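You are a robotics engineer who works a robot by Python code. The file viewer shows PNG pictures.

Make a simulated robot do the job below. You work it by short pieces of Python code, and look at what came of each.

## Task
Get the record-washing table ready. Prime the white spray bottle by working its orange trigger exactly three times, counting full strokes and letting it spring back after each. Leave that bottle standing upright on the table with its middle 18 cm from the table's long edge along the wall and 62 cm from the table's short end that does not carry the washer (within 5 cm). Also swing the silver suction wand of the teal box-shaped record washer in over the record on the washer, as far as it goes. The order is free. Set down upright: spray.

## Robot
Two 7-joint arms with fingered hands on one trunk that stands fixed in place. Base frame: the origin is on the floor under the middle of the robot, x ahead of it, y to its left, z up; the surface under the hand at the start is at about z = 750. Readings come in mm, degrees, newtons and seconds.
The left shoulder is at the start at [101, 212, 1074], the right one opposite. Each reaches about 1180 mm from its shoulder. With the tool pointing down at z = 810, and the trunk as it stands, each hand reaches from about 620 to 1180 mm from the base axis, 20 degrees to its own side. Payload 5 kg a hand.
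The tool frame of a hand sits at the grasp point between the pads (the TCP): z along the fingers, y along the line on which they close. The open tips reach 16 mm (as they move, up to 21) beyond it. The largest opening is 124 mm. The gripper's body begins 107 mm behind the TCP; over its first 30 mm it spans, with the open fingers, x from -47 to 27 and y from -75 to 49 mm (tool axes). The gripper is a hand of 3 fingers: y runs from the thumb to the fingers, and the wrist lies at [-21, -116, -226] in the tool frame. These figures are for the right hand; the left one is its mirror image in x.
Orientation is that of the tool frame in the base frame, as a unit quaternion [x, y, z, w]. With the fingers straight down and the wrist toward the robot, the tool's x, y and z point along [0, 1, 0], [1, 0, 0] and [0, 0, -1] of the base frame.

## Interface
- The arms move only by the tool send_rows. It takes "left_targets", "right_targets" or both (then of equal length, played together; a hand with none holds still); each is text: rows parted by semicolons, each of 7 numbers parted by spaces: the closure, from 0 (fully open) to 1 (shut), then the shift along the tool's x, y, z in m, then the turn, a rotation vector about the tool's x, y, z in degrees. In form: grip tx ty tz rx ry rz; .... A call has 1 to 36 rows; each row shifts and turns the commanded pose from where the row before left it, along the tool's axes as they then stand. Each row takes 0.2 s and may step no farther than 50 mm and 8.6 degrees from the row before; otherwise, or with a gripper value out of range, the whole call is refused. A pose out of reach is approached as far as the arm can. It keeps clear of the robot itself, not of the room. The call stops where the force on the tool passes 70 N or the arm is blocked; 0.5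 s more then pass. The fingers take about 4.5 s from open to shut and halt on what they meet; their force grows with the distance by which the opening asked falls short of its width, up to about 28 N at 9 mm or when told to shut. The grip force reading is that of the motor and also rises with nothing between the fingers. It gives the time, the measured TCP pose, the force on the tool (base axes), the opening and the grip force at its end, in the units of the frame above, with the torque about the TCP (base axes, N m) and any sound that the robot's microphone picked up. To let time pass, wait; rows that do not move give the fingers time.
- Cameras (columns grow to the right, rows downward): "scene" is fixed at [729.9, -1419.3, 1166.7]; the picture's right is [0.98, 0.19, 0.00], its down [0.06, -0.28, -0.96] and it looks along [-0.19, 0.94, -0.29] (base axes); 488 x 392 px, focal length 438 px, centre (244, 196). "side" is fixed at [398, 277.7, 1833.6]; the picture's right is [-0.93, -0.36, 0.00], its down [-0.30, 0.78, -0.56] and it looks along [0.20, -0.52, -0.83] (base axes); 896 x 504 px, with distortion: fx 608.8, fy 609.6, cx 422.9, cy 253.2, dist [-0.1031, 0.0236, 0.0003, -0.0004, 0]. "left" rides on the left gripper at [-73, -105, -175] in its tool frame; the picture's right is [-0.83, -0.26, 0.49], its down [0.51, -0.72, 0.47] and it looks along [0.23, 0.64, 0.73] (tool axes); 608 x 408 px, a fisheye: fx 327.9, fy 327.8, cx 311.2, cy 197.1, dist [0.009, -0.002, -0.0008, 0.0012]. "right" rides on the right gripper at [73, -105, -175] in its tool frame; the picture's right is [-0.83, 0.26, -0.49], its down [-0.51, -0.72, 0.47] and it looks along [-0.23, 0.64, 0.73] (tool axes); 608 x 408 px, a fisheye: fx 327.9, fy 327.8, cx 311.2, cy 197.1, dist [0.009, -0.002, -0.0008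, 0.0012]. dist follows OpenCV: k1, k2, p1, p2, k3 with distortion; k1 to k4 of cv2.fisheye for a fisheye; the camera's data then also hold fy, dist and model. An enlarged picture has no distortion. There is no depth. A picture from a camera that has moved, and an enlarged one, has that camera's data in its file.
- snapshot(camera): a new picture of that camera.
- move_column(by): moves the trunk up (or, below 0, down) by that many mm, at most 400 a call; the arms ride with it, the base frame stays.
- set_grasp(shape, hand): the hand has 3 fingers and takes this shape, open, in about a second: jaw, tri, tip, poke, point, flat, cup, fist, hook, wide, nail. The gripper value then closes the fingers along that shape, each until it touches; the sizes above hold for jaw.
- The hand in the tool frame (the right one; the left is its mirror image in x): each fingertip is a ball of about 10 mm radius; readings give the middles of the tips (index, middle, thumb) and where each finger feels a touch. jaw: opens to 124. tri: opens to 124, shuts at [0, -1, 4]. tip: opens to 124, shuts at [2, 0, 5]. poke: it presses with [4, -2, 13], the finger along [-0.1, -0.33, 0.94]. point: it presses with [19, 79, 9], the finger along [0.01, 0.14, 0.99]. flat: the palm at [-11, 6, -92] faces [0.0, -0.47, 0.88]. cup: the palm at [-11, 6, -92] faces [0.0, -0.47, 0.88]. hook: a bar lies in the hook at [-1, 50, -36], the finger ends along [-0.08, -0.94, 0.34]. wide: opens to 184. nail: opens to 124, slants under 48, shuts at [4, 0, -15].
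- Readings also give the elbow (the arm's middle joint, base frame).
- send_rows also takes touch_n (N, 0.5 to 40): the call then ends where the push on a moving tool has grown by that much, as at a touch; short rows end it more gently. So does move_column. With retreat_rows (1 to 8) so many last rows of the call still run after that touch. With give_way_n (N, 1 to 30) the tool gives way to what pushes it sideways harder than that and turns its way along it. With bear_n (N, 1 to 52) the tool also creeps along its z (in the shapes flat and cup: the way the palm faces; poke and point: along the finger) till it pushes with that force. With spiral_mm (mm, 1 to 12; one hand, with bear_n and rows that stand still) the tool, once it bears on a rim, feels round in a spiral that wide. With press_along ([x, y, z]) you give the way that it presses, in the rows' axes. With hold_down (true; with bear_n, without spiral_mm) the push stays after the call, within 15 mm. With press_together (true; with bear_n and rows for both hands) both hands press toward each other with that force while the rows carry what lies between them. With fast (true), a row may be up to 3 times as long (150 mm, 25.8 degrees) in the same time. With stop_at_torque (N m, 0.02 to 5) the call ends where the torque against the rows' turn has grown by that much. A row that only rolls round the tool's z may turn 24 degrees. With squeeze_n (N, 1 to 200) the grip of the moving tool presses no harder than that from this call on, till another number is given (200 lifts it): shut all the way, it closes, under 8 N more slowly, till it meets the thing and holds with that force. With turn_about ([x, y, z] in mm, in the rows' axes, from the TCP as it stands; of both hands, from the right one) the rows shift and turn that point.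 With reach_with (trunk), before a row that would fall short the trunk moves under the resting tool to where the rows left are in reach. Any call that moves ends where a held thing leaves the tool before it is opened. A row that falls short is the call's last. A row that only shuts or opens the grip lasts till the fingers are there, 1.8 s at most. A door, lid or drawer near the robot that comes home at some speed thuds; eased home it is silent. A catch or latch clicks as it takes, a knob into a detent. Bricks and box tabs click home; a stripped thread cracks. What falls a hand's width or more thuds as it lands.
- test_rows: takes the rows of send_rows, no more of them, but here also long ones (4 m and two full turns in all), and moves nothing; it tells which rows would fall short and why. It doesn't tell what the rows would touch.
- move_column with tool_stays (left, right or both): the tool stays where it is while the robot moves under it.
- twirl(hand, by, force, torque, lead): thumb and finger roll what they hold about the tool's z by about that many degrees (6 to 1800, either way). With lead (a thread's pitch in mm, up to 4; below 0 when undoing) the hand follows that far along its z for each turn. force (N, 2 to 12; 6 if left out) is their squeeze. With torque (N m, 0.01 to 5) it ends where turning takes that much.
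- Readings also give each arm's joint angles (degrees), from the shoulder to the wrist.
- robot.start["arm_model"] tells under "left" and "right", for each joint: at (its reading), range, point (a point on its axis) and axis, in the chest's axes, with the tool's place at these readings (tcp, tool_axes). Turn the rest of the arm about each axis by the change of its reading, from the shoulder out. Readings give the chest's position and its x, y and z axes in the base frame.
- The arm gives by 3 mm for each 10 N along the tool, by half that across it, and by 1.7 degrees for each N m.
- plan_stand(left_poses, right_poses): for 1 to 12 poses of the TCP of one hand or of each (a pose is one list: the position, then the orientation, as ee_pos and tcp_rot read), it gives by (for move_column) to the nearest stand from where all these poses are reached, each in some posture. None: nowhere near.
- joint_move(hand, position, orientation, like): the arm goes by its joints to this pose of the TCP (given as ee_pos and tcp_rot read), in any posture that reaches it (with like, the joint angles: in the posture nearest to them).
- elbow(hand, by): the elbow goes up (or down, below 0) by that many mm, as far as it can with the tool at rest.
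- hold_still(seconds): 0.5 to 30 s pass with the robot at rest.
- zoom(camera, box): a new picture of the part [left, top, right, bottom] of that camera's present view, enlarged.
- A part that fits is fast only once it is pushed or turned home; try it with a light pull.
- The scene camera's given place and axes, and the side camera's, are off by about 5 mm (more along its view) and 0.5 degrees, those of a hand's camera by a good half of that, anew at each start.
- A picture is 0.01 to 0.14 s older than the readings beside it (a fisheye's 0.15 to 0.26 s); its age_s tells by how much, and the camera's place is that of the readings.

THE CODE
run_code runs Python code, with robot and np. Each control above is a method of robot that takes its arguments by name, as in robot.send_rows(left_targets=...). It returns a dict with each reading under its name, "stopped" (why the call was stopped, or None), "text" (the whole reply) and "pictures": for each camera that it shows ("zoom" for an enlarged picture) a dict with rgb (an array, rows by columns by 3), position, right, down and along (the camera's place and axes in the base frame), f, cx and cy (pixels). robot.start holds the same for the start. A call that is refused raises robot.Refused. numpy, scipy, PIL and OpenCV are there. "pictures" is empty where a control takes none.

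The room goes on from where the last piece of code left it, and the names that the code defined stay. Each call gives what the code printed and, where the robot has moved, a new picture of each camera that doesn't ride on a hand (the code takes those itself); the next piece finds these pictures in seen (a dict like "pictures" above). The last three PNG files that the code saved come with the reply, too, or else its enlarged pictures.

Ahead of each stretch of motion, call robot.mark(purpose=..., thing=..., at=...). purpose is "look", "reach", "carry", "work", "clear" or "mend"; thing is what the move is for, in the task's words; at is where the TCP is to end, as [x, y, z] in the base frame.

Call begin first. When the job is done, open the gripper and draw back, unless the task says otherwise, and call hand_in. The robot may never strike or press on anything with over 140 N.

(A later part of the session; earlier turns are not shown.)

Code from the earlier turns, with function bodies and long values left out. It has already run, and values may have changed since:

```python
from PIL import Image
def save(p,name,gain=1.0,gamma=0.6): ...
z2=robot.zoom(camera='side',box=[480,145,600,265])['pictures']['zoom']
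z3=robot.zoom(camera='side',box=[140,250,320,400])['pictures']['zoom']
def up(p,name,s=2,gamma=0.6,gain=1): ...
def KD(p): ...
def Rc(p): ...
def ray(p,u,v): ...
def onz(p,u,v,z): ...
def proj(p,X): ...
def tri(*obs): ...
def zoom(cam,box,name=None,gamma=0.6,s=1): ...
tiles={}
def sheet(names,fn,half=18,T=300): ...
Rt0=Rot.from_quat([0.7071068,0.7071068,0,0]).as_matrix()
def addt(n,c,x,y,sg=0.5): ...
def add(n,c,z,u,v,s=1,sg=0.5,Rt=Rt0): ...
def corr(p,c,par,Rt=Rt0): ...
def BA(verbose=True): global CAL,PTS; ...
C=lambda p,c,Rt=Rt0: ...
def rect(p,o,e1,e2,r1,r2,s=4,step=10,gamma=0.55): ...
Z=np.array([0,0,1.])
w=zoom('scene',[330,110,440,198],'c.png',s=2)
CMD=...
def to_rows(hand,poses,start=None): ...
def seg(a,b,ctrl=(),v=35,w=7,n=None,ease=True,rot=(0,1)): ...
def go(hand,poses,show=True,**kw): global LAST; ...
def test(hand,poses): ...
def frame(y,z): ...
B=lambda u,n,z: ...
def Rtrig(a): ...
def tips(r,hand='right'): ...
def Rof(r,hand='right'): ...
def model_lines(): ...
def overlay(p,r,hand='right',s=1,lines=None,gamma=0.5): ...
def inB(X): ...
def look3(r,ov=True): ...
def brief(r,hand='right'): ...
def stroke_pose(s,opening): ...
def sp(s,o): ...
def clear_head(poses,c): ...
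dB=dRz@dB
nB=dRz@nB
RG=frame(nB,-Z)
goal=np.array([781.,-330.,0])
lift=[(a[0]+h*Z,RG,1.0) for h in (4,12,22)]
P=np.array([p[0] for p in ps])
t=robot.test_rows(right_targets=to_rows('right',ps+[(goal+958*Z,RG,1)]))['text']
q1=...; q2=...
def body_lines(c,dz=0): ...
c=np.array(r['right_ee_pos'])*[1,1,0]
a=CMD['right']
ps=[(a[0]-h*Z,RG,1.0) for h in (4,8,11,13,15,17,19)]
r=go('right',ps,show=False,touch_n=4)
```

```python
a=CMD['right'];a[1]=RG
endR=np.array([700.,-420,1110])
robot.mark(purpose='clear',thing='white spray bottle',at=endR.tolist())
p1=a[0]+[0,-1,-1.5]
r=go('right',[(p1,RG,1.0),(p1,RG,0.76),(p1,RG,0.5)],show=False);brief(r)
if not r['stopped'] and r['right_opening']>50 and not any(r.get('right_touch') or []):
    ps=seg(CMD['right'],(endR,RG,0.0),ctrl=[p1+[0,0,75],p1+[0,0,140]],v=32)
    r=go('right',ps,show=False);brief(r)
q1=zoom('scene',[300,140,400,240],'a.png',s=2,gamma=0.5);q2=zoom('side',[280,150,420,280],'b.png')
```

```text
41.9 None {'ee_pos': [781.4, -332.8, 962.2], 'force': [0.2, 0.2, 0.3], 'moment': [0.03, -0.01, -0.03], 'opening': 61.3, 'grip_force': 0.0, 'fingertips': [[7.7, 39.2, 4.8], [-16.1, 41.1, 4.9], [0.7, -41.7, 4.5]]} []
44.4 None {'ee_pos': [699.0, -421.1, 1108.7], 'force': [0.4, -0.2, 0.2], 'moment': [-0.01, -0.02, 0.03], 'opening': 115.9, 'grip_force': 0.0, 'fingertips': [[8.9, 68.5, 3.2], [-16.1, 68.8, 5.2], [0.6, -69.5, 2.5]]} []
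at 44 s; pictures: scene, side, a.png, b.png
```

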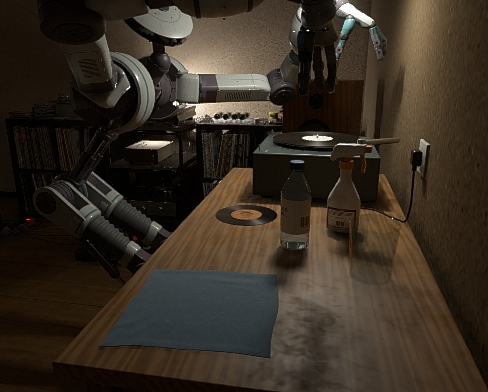

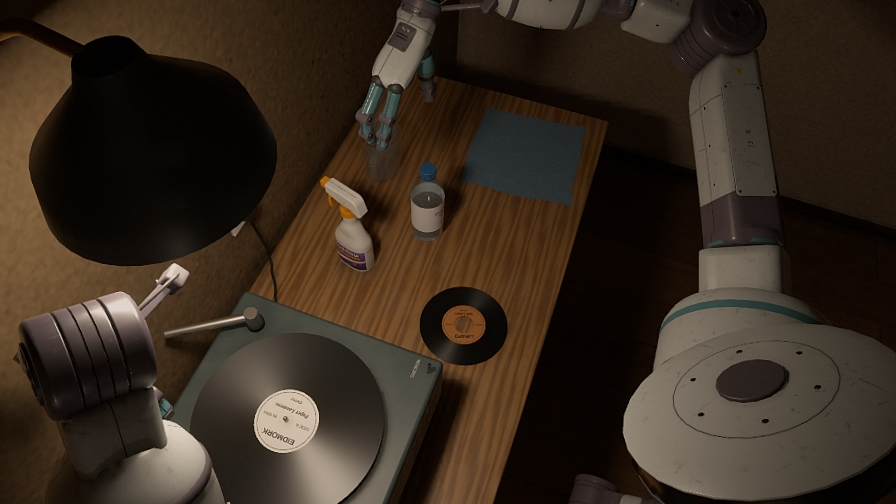

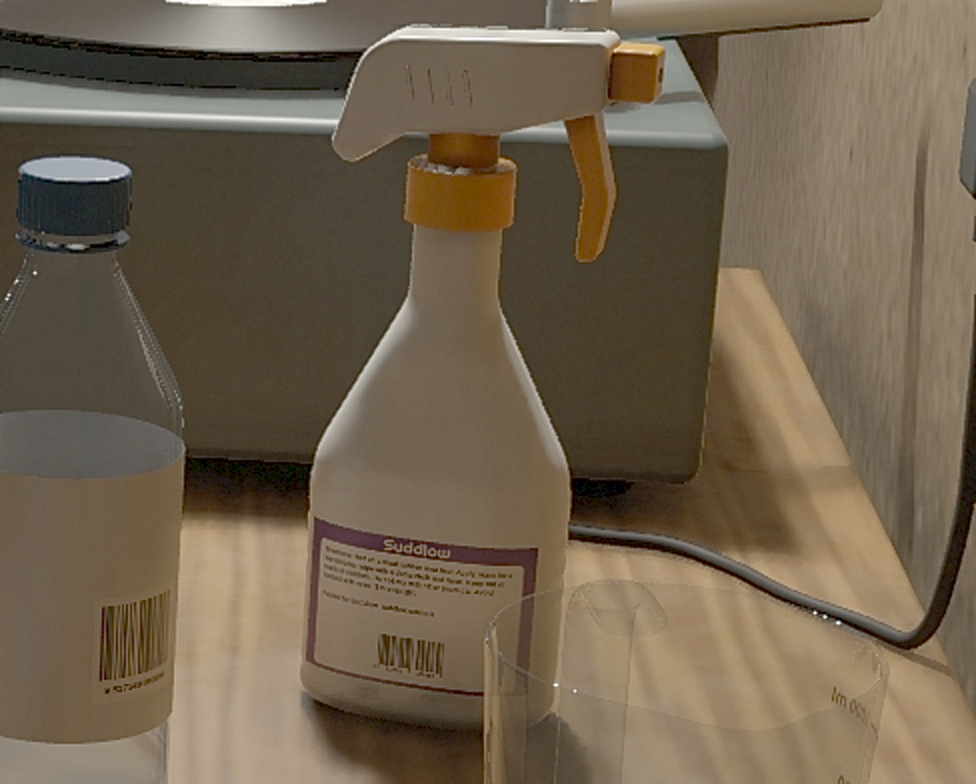

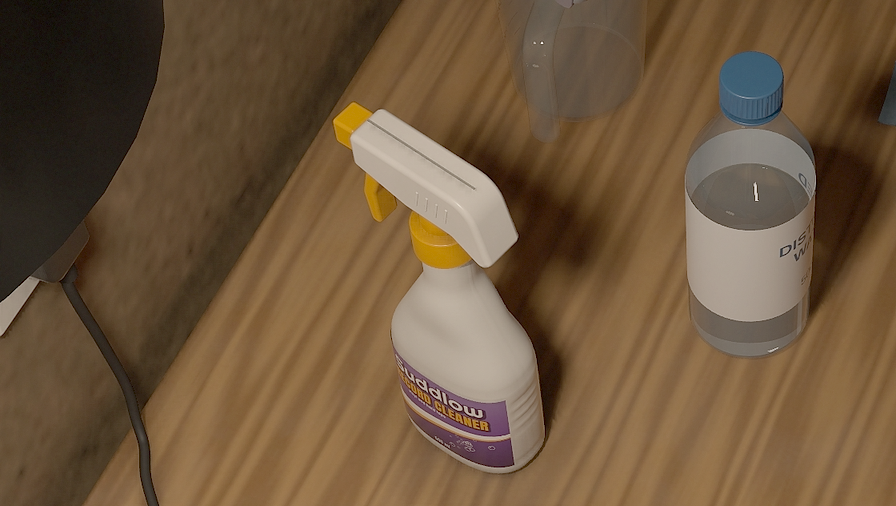

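```python
print('collar',tri((C(q1,'scene'),461/2,164/2),(C(q2,'side'),441,222)))
wC=C(w,'scene');z3C=C(z3,'side')
pv=PTS['pivot']*[1,1,0];we=PTS['wandend'];ang0=np.degrees(np.arctan2(*(we-pv)[1::-1]));print(ang0,np.linalg.norm((we-pv)[:2]))
e=lambda a: np.array([np.cos(np.radians(a)),np.sin(np.radians(a)),0])
Image.fromarray(rect(wC,pv,e(ang0),Z,(-40,160),(880,960),s=5)).save('a.png')
zs=C(tiles['spindle','scene'][0],'scene')
Image.fromarray(rect(zs,PTS['spindle']*[1,1,0],[1,0,0],Z,(-60,60),(890,950),s=8)).save('b.png')
robot.mark(purpose='reach',thing='silver suction wand of the record washer',at=[845,-15,935])
r=robot.set_grasp(shape='point',hand='left');brief(r,'left')
r=robot.hold_still(seconds=0.5);brief(r,'left')
q=zoom('scene',[320,0,400,64]);Image.fromarray(overlay(C(q,'scene'),r,'left',s=2,lines=[],gamma=0.9)).save('c.png')
```

```text
collar (array([ 783.7, -333.7,  930.3]), array([0.3, 0.3]))
34.96996419570427 146.2147027057736
46.0 None {'ee_pos': [821.2, 173.0, 1181.6], 'force': [-0.2, 0.6, -0.7], 'moment': [-0.03, -0.01, 0.02], 'opening': 0.2, 'grip_force': 0.1, 'fingertips': [[-17.8, 77.6, 1.4], [14.3, -10.6, -64.0], [-23.6, 40.5, -33.6]]} []
46.5 None {'ee_pos': [821.3, 173.1, 1181.5], 'force': [0.3, -0.4, 1.1], 'moment': [-0.01, -0.03, -0.02], 'opening': 118.9, 'grip_force': 0.1, 'fingertips': [[-18.5, 75.5, 0.4], [14.2, -8.4, -69.1], [-22.6, 37.0, -33.0]]} []
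at 47 s; pictures: scene, side, a.png, b.png, c.png
```

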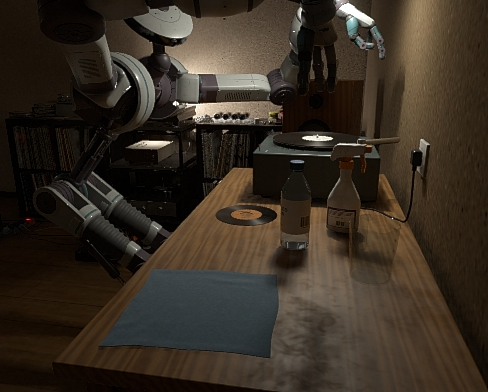

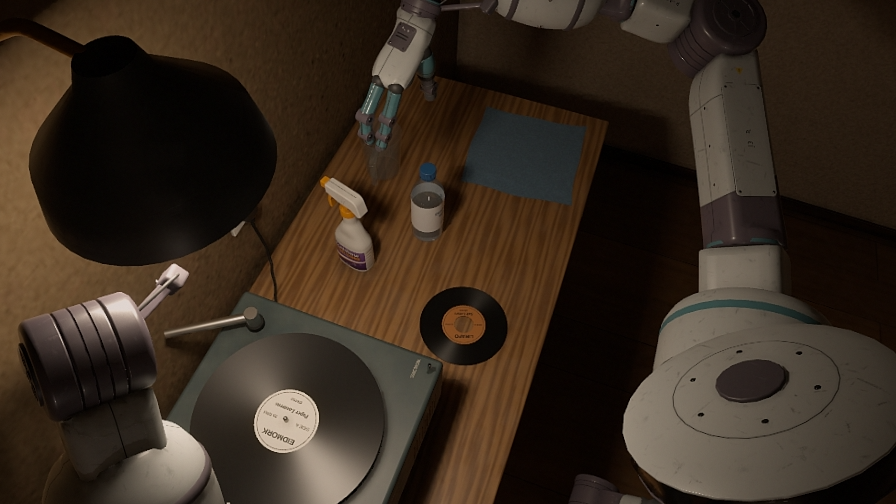

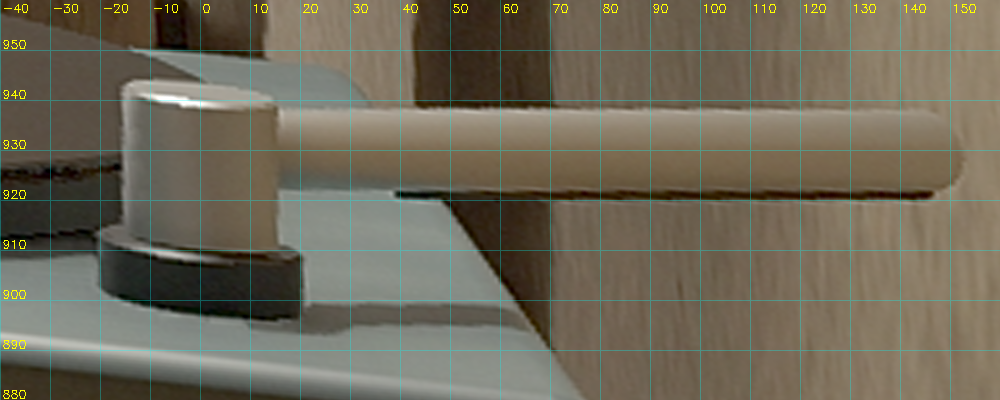

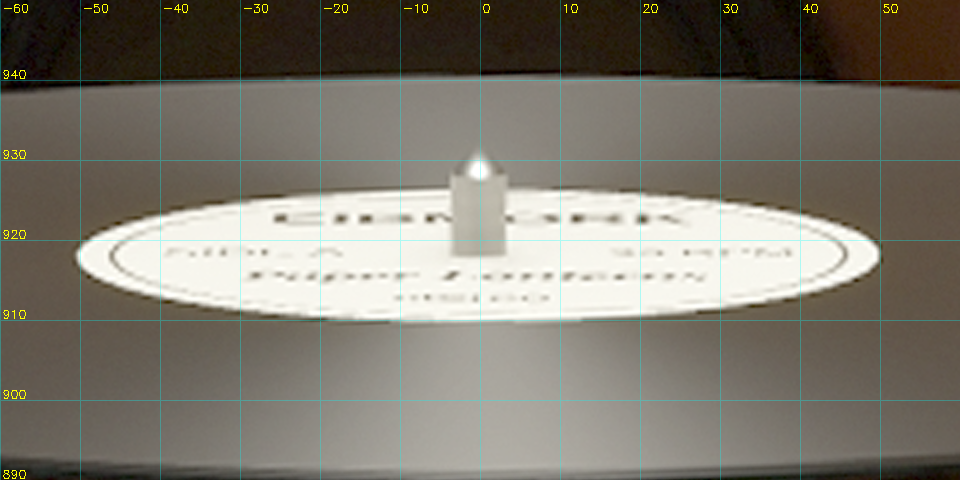

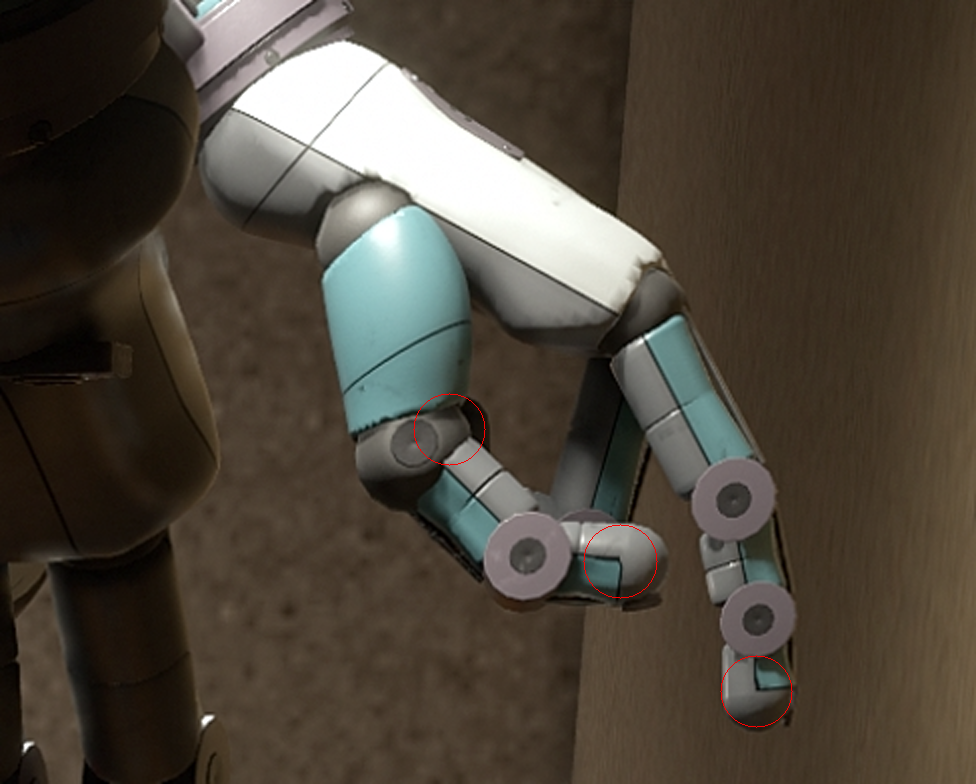

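```python
tipL=np.array([-18.5,76,0.5])
def wpose(ang,gap=17.5,rr=95,z=934):
    F=pv+rr*e(ang)-gap*e(ang+90)+z*Z
    return (F-Rt0@tipL,Rt0,0.0)
a=CMD['left'];w0=wpose(35,27)
ps=seg(a,w0,ctrl=[a[0]+[0,-15,-110],w0[0]+[0,-5,130],w0[0]+[0,0,70]],v=38)
print(np.array([p[0]+Rt0@tipL for p in ps]))
t=robot.test_rows(left_targets=to_rows('left',ps+[wpose(x) for x in range(35,170,10)]))['text'];print(t)
if t.startswith('every'):
    robot.mark(purpose='reach',thing='silver suction wand of the record washer',at=[round(float(x),1) for x in w0[0]])
    r=go('left',ps);print(tips(r,'left'))
    pl=robot.snapshot(camera='left')['pictures']['left'];up(pl,'a.png')
    q=zoom('scene',[320,95,420,175]);Image.fromarray(overlay(C(q,'scene'),r,'left',s=2,lines=[],gamma=0.7)).save('b.png')
```

```text
[[ 897.4  152.2 1170. ]
 [ 897.9  148.  1157.6]
 [ 898.9  140.2 1142.8]
 [ 901.   126.7 1125.6]
 [ 904.3  106.2 1106.9]
 [ 908.8   79.3 1087.8]
 [ 914.    49.1 1068.9]
 [ 919.2   20.2 1049.9]
 [ 923.4   -2.9 1030.7]
 [ 926.3  -18.4 1011.2]
 [ 927.9  -27.   992.3]
 [ 928.7  -30.8  975.3]
 [ 929.   -32.2  961.1]
 [ 929.1  -32.5  949.9]
 [ 929.1  -32.6  941.2]
 [ 929.1  -32.6  934. ]]
every row is in reach
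left fingertips at the last pose, as now bent (base frame): [[750.0, -24.0, 934.0], [665.0, 9.0, 1003.0], [710.0, -28.0, 967.0]]
time_s: 52.3
left_ee_pos: [852.7, -13.8, 933.1]
left_tcp_rot: [0.707, 0.707, 0.0, 0.0]
left_force: [0.3, 0.1, 0.4]
left_moment: [0.02, 0.02, 0.0]
left_opening: 0.1
left_grip_force: 0.1
left_shape: point
left_fingertips: [[-18.7, 77.5, -0.2], [14.2, -8.4, -69.1], [-22.6, 37.0, -33.0]]
left_joint angles: [114.6, 23.3, -63.0, 95.4, 46.2, -95.5, 58.9]
left_elbow: [543.9, 371.3, 993.8]
left joints allow a turn about the tool's z of: [160.0, -140.0]
trunk travel left (down, up): [-262.0, 301.0]
chest position: [85.0, -0.4, 1086.7]
chest axes: [[0.801, 0.0001, -0.5987], [0.0, 1.0, 0.0001], [0.5987, 0.0, 0.801]]
err [-0.4  0.3 -1.4] [ 0.  0. -0.]
[[ 930.2  -32.5  933.3]
 [ 844.3    0.4 1002.2]
 [ 889.7  -36.4  966.1]]
at 53 s; pictures: scene, side, a.png, b.png
```

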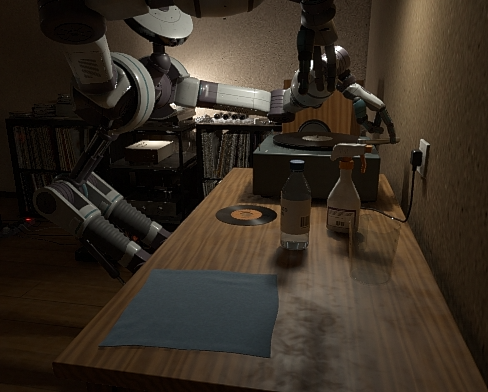

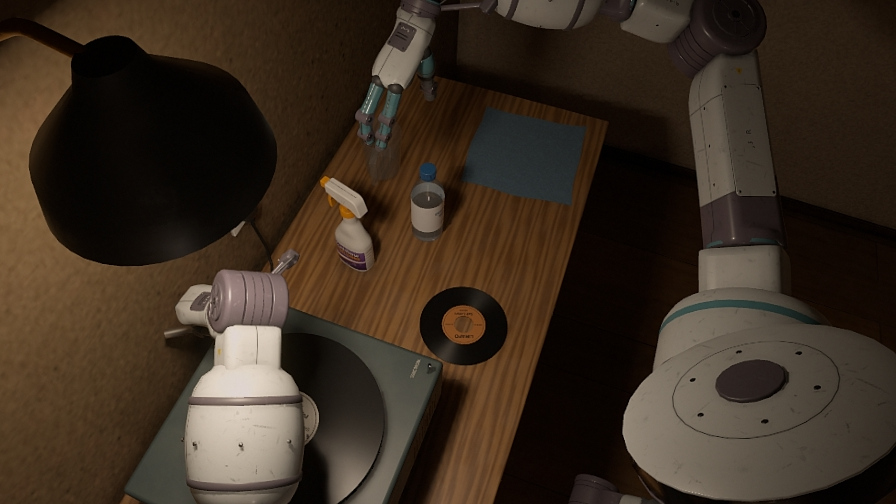

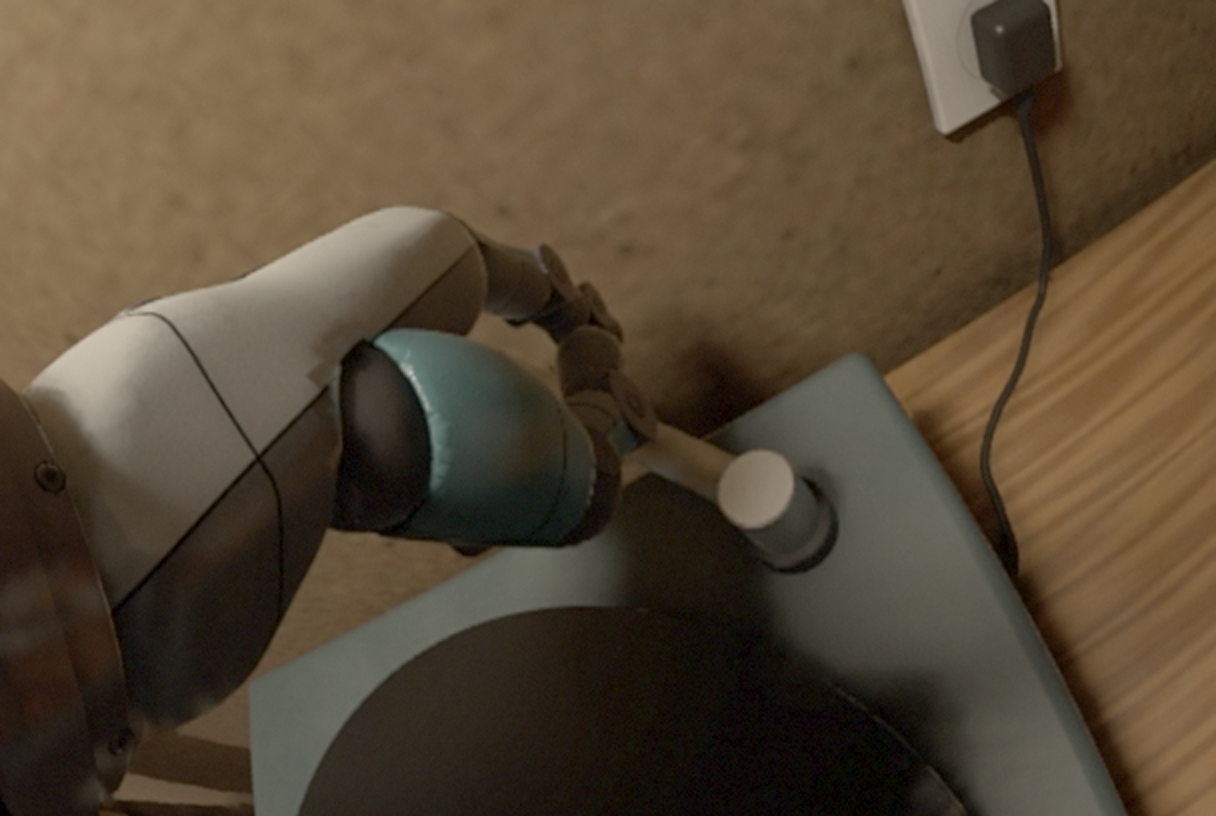

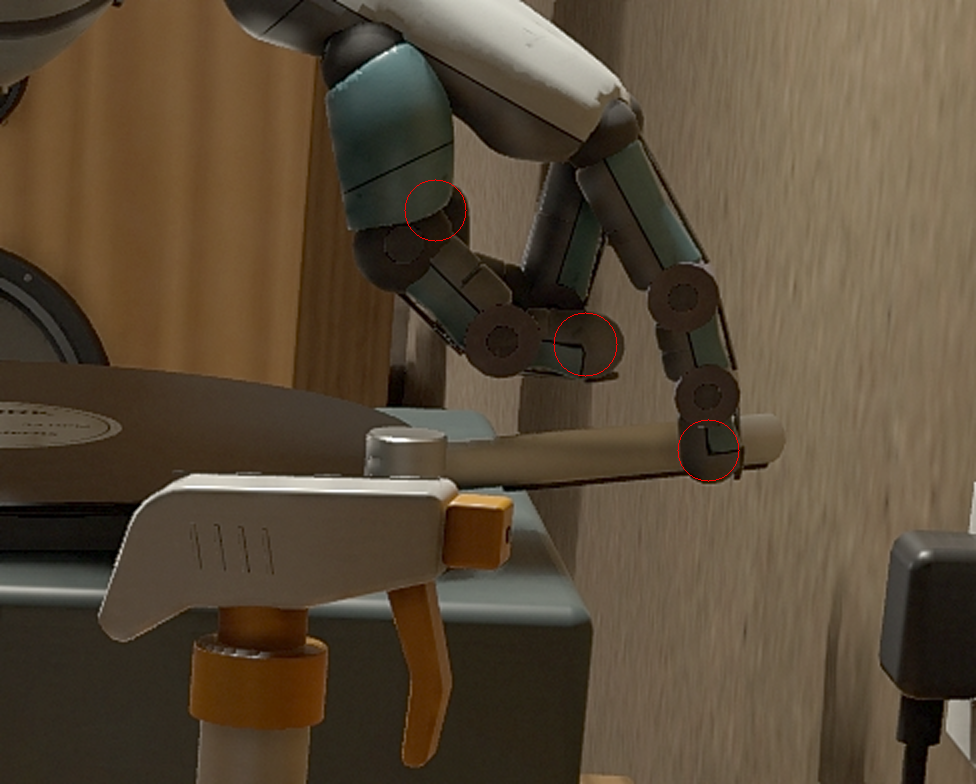

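```python
robot.mark(purpose='work',thing='silver suction wand of the record washer',at=[round(float(x),1) for x in wpose(135)[0]])
ps=[wpose(35,22,z=934.5)]+[wpose(x,z=934.5) for x in np.arange(35,84,2.9)]
r=go('left',ps,show=False,touch_n=7);brief(r,'left');print(tips(r,'left'))
def lookw(r):
    pl=robot.snapshot(camera='left')['pictures']['left'];up(pl,'a.png')
    q=zoom('scene',[300,95,400,175]);Image.fromarray(overlay(C(q,'scene'),r,'left',s=2,lines=[],gamma=0.6)).save('b.png')
    return pl,q
pl,q=lookw(r)
```

```text
57.0 None {'ee_pos': [791.2, 43.9, 934.7], 'force': [0.7, 0.3, 0.2], 'moment': [0.0, -0.04, -0.03], 'opening': 118.9, 'grip_force': 0.1, 'fingertips': [[-18.7, 77.5, -0.2], [14.2, -8.4, -69.1], [-22.6, 37.0, -33.0]], 'touch': [[-17.9, 69.3, 2.1], None, None]} []
[[ 868.7   25.2  935.1]
 [ 782.6   58.1 1003.8]
 [ 828.1   21.3  967.8]]
at 58 s; pictures: scene, side, a.png, b.png
```

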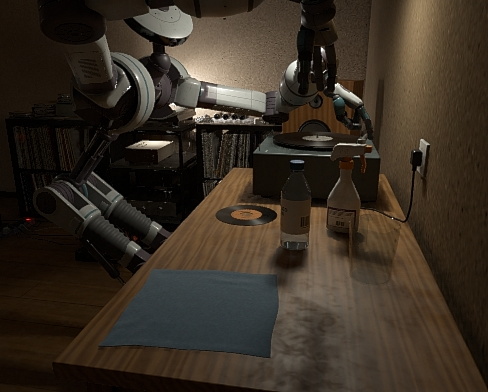

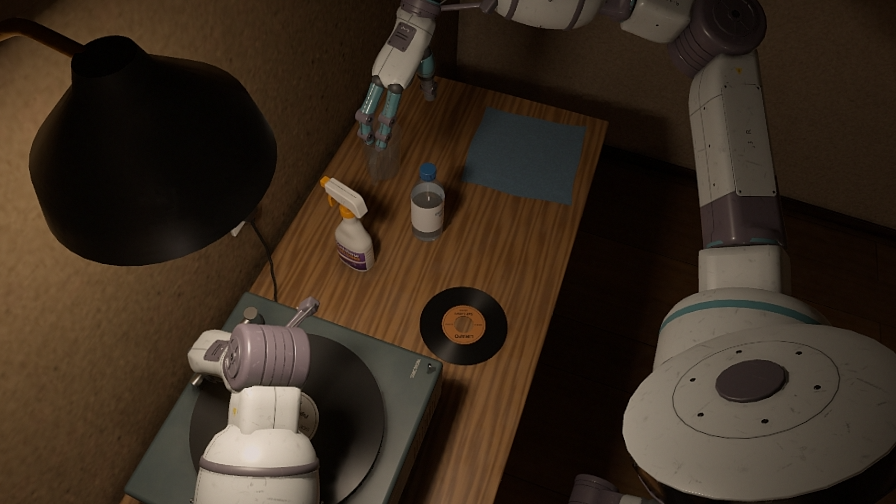

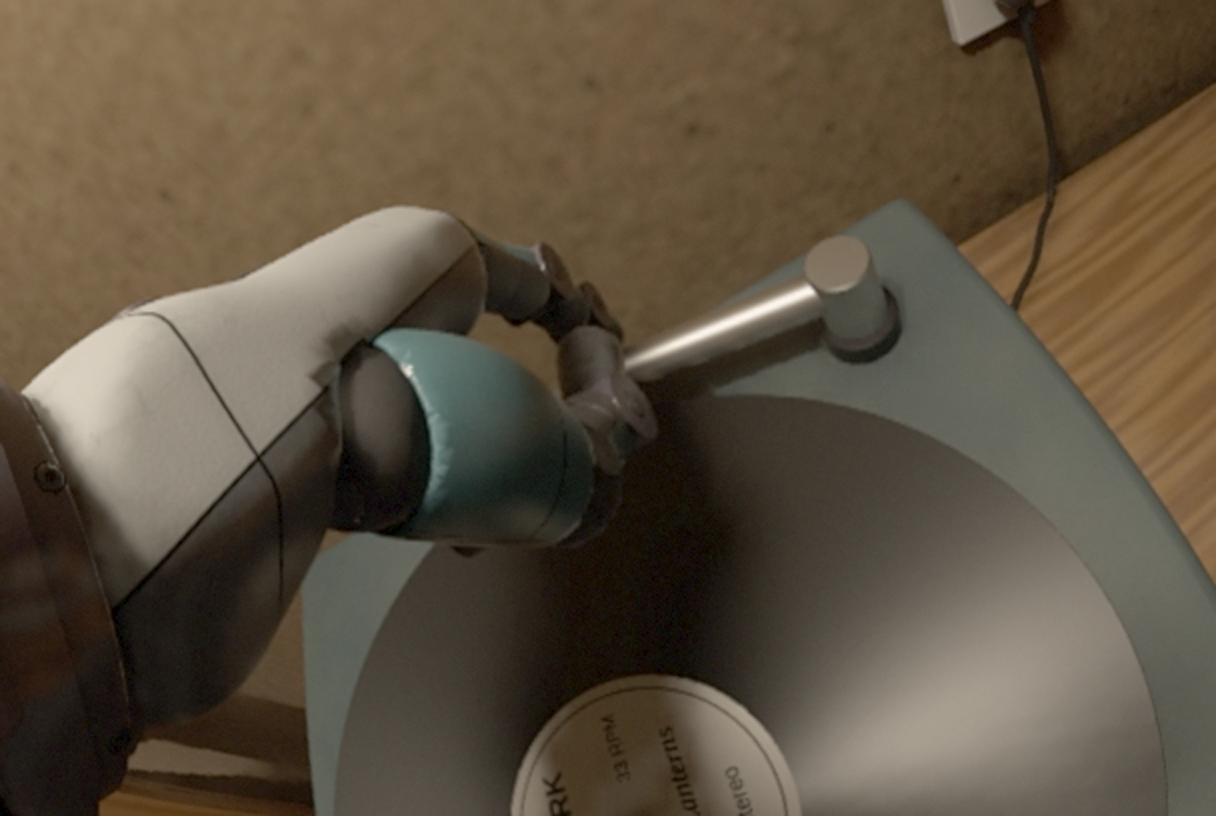

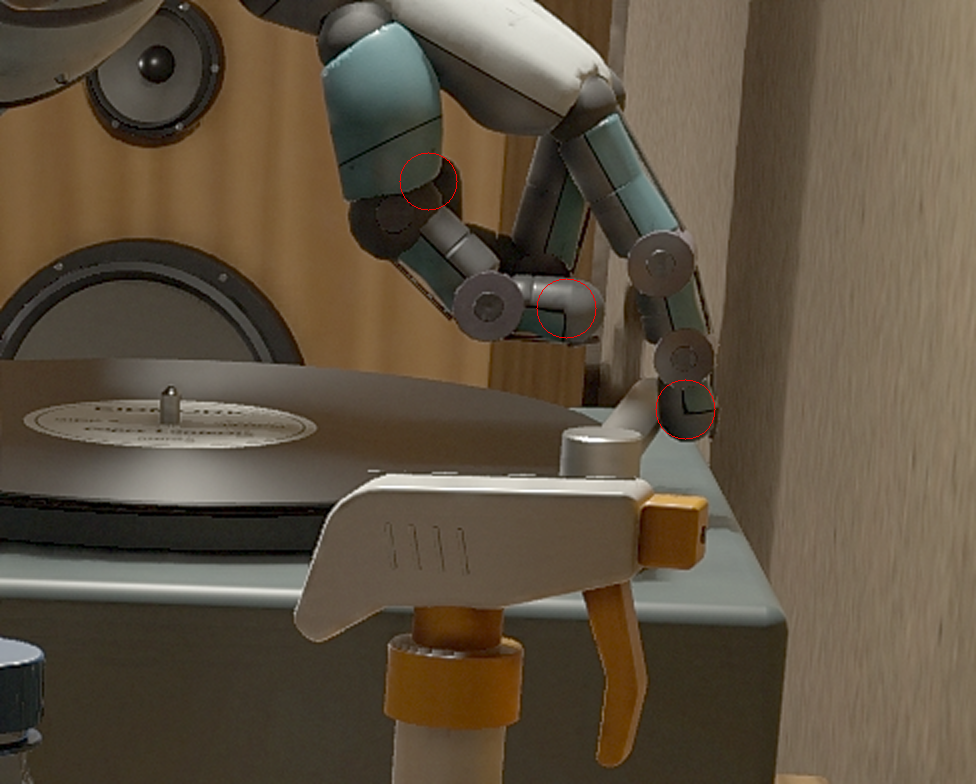

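```python
angs=list(np.arange(84.3,128,2.9))+list(np.arange(130,146,1.8))
r=go('left',[wpose(x,z=934) for x in angs],show=False,touch_n=3.5);brief(r,'left');F=tips(r,'left')[0];print(F,np.degrees(np.arctan2(*(F-pv)[1::-1]))+np.degrees(np.arctan2(17.5,95)))
pl,q=lookw(r)
```

```text
65.2 stopped in row 24 (left hand): the force on the tool changed by as much as was asked; the commanded pose now lies on the row's line, as far along as the tool got {'ee_pos': [699.2, 29.7, 933.0], 'force': [2.1, 2.4, 0.2], 'moment': [0.02, -0.05, 0.16], 'opening': 0.0, 'grip_force': 0.0, 'fingertips': [[-17.8, 78.8, -0.9], [14.2, -8.4, -69.1], [-22.6, 37.0, -33.0]], 'touch': [[-24.3, 74.3, 1.3], None, None]} []
[778.2  12.7 933.7] 137.0329584508009
at 66 s; pictures: scene, side, a.png, b.png
```

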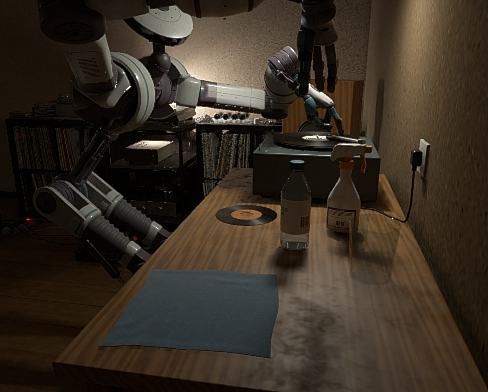

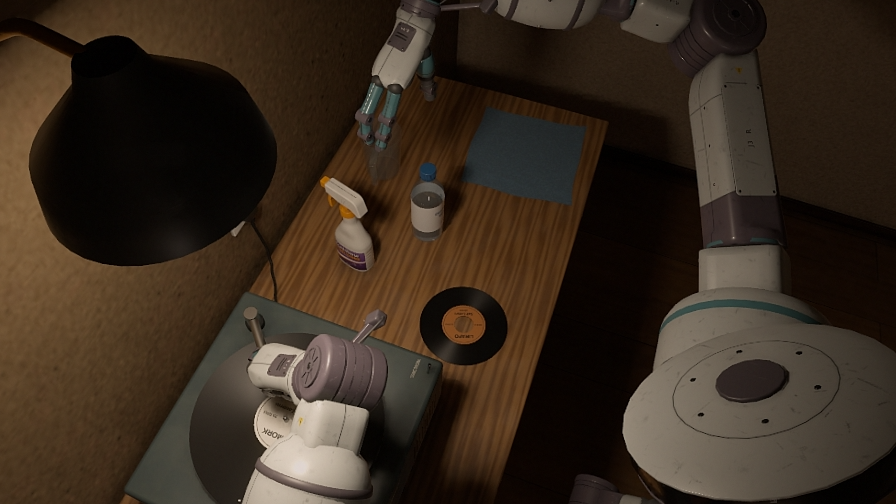

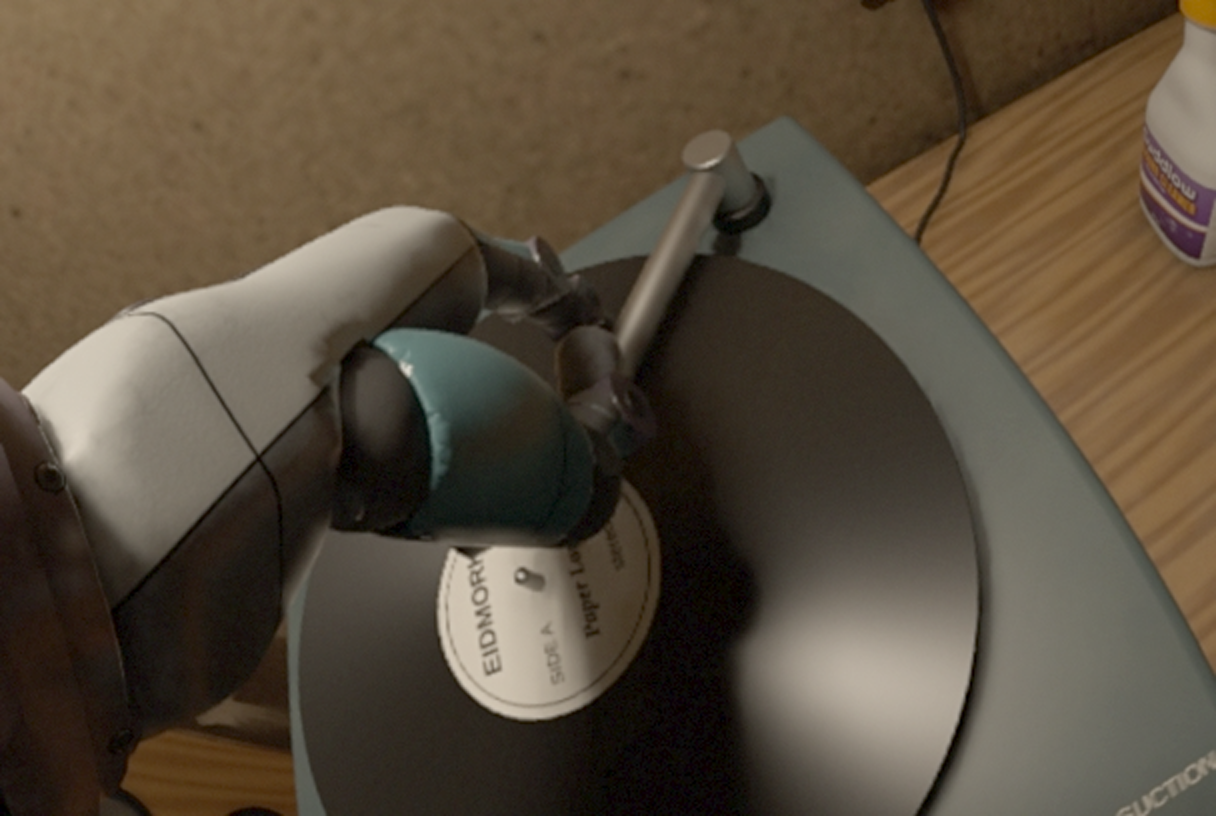

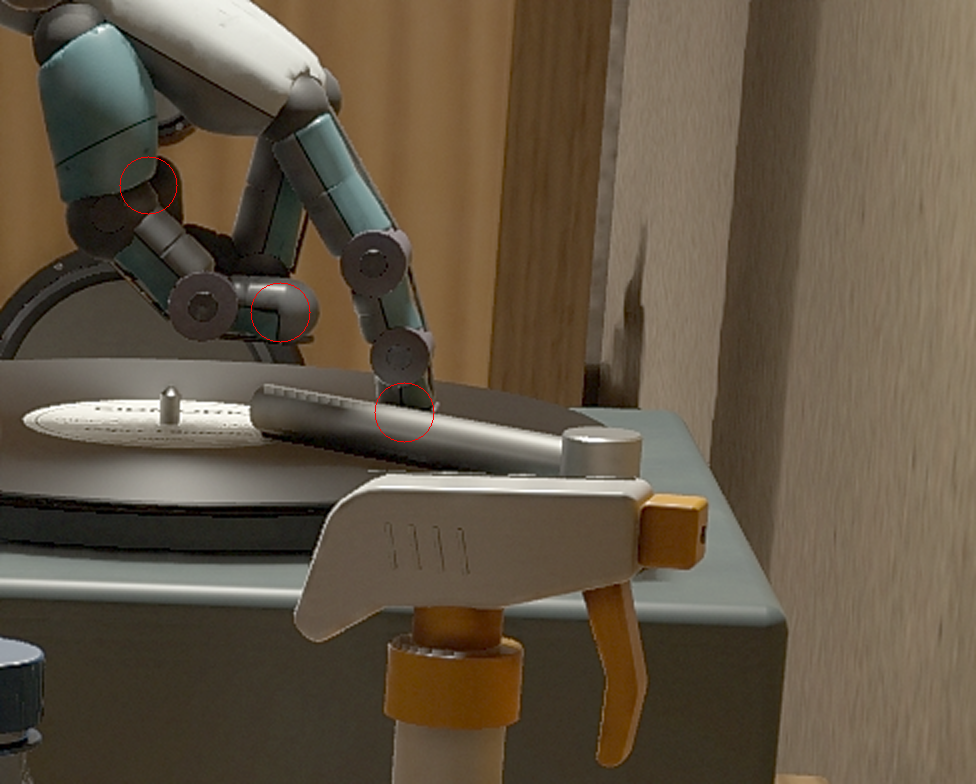

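```python
plC=C(pl,'left',Rof(r,'left'));X=onz(plC,638/2,325/2,930);print('wand angle pressed',np.degrees(np.arctan2(*(X-pv)[1::-1])),onz(plC,707/2,150/2,941))
a=CMD['left'];a[1]=Rt0;endL=np.array([640.,200,1090])
ps=[(a[0]+[3,3,0.5],Rt0,0.),(a[0]+[7,7,4],Rt0,0.)]
ps+=seg(ps[-1],(endL,Rt0,0.),ctrl=[ps[-1][0]+[8,12,90]],v=36)
t=robot.test_rows(left_targets=to_rows('left',ps))['text'];print(t)
if t.startswith('every'):
    robot.mark(purpose='clear',thing='silver suction wand of the record washer',at=endL.tolist())
    r=go('left',ps,show=False);brief(r,'left')
    r=robot.set_grasp(shape='jaw',hand='left');r=robot.hold_still(seconds=1);brief(r,'left');brief(r)
    qs=zoom('scene',[300,95,400,175],'a.png',s=2);qd=zoom('side',[190,280,450,450],'b.png')
    pl=robot.snapshot(camera='left')['pictures']['left'];up(pl,'c.png')
```

```text
wand angle pressed 133.71447265206385 [836.8 -65.2 941. ]
every row is in reach
left fingertips at the last pose, as now bent (base frame): [[718.0, 180.0, 1091.0], [632.0, 213.0, 1160.0], [677.0, 176.0, 1124.0]]
71.2 None {'ee_pos': [638.6, 198.9, 1091.3], 'force': [0.4, 0.0, -0.4], 'moment': [-0.04, 0.01, 0.02], 'opening': 0.0, 'grip_force': 0.1, 'fingertips': [[-17.8, 76.9, -0.6], [14.2, -8.4, -69.1], [-22.6, 37.0, -33.0]]} []
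73.2 None {'ee_pos': [638.8, 198.6, 1091.2], 'force': [0.1, 0.7, -0.5], 'moment': [0.01, 0.0, -0.02], 'opening': 117.8, 'grip_force': 0.0, 'fingertips': [[-9.4, 69.5, 4.3], [14.9, 71.7, 4.4], [0.3, -71.9, 2.0]]} []
73.2 None {'ee_pos': [698.4, -421.8, 1109.6], 'force': [-0.1, 0.2, 0.0], 'moment': [0.02, -0.01, 0.02], 'opening': 117.2, 'grip_force': 0.1, 'fingertips': [[8.9, 70.4, 3.7], [-16.0, 71.2, 6.0], [-0.4, -72.7, 1.8]]} []
at 74 s; pictures: scene, side, a.png, b.png, c.png
```

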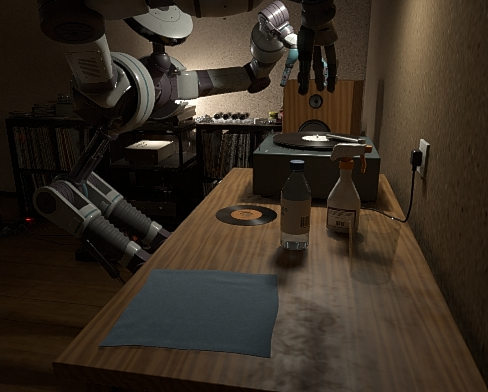

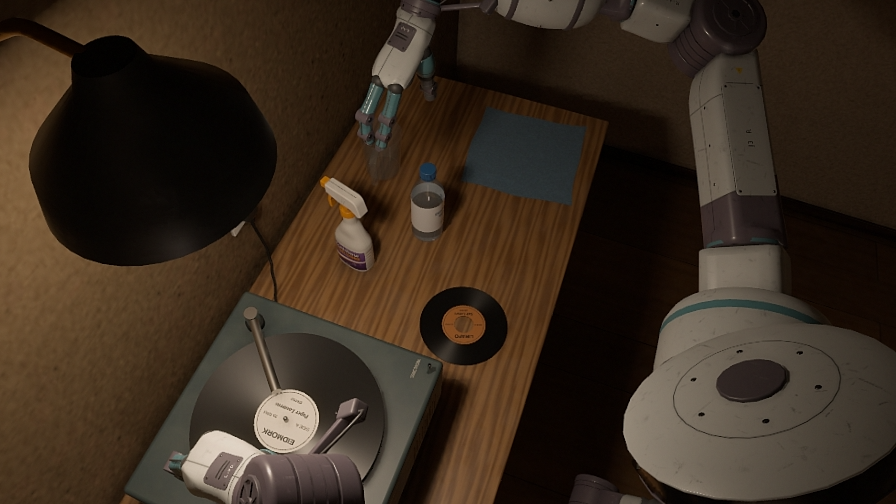

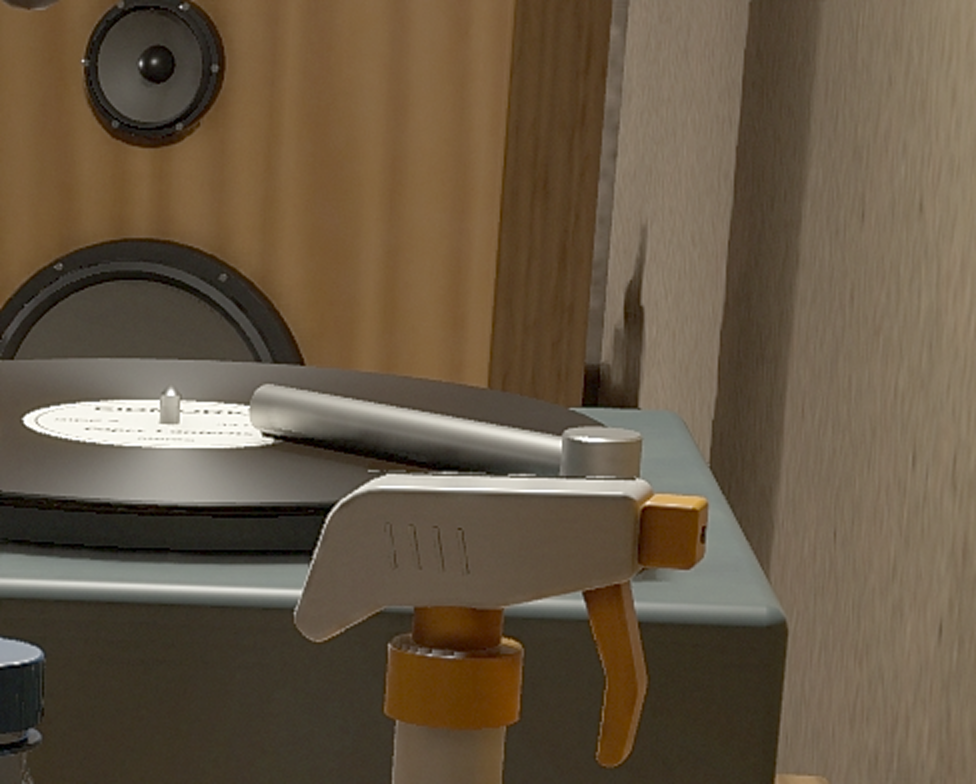

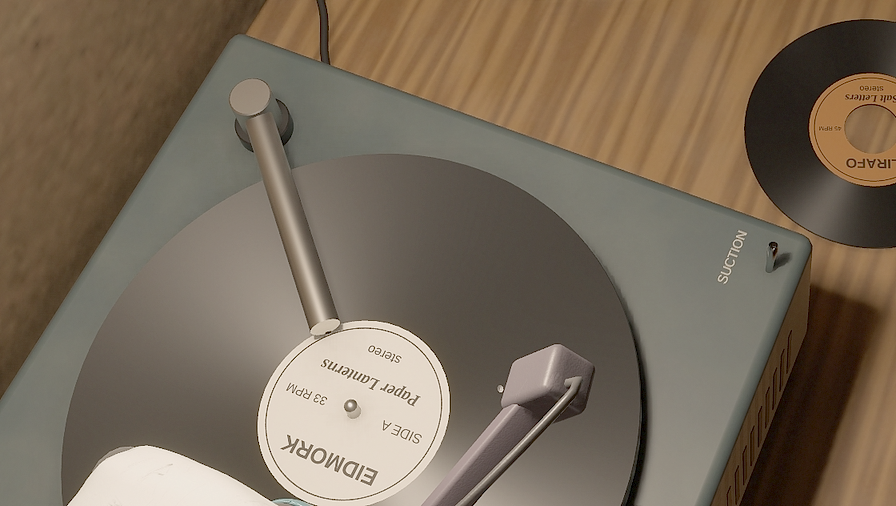

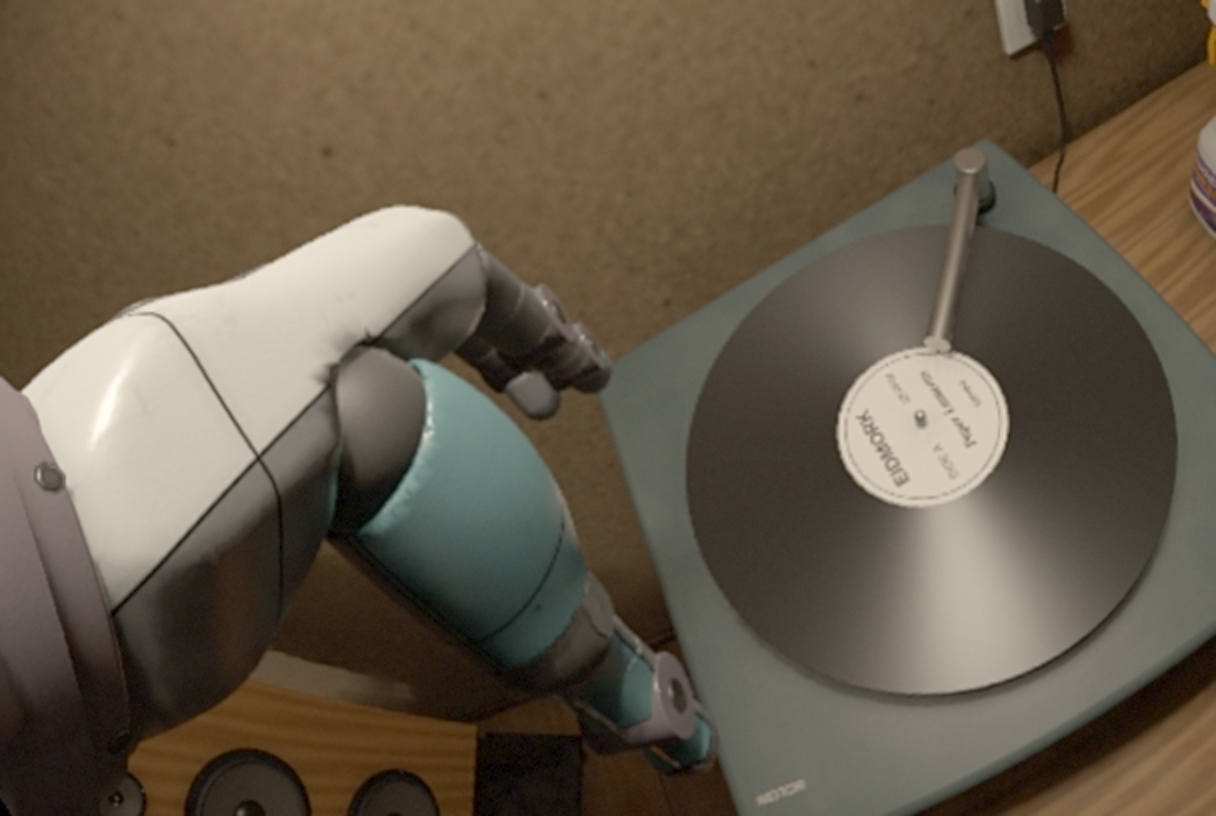

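Request:
hand_in()

```text
Handed in.
```

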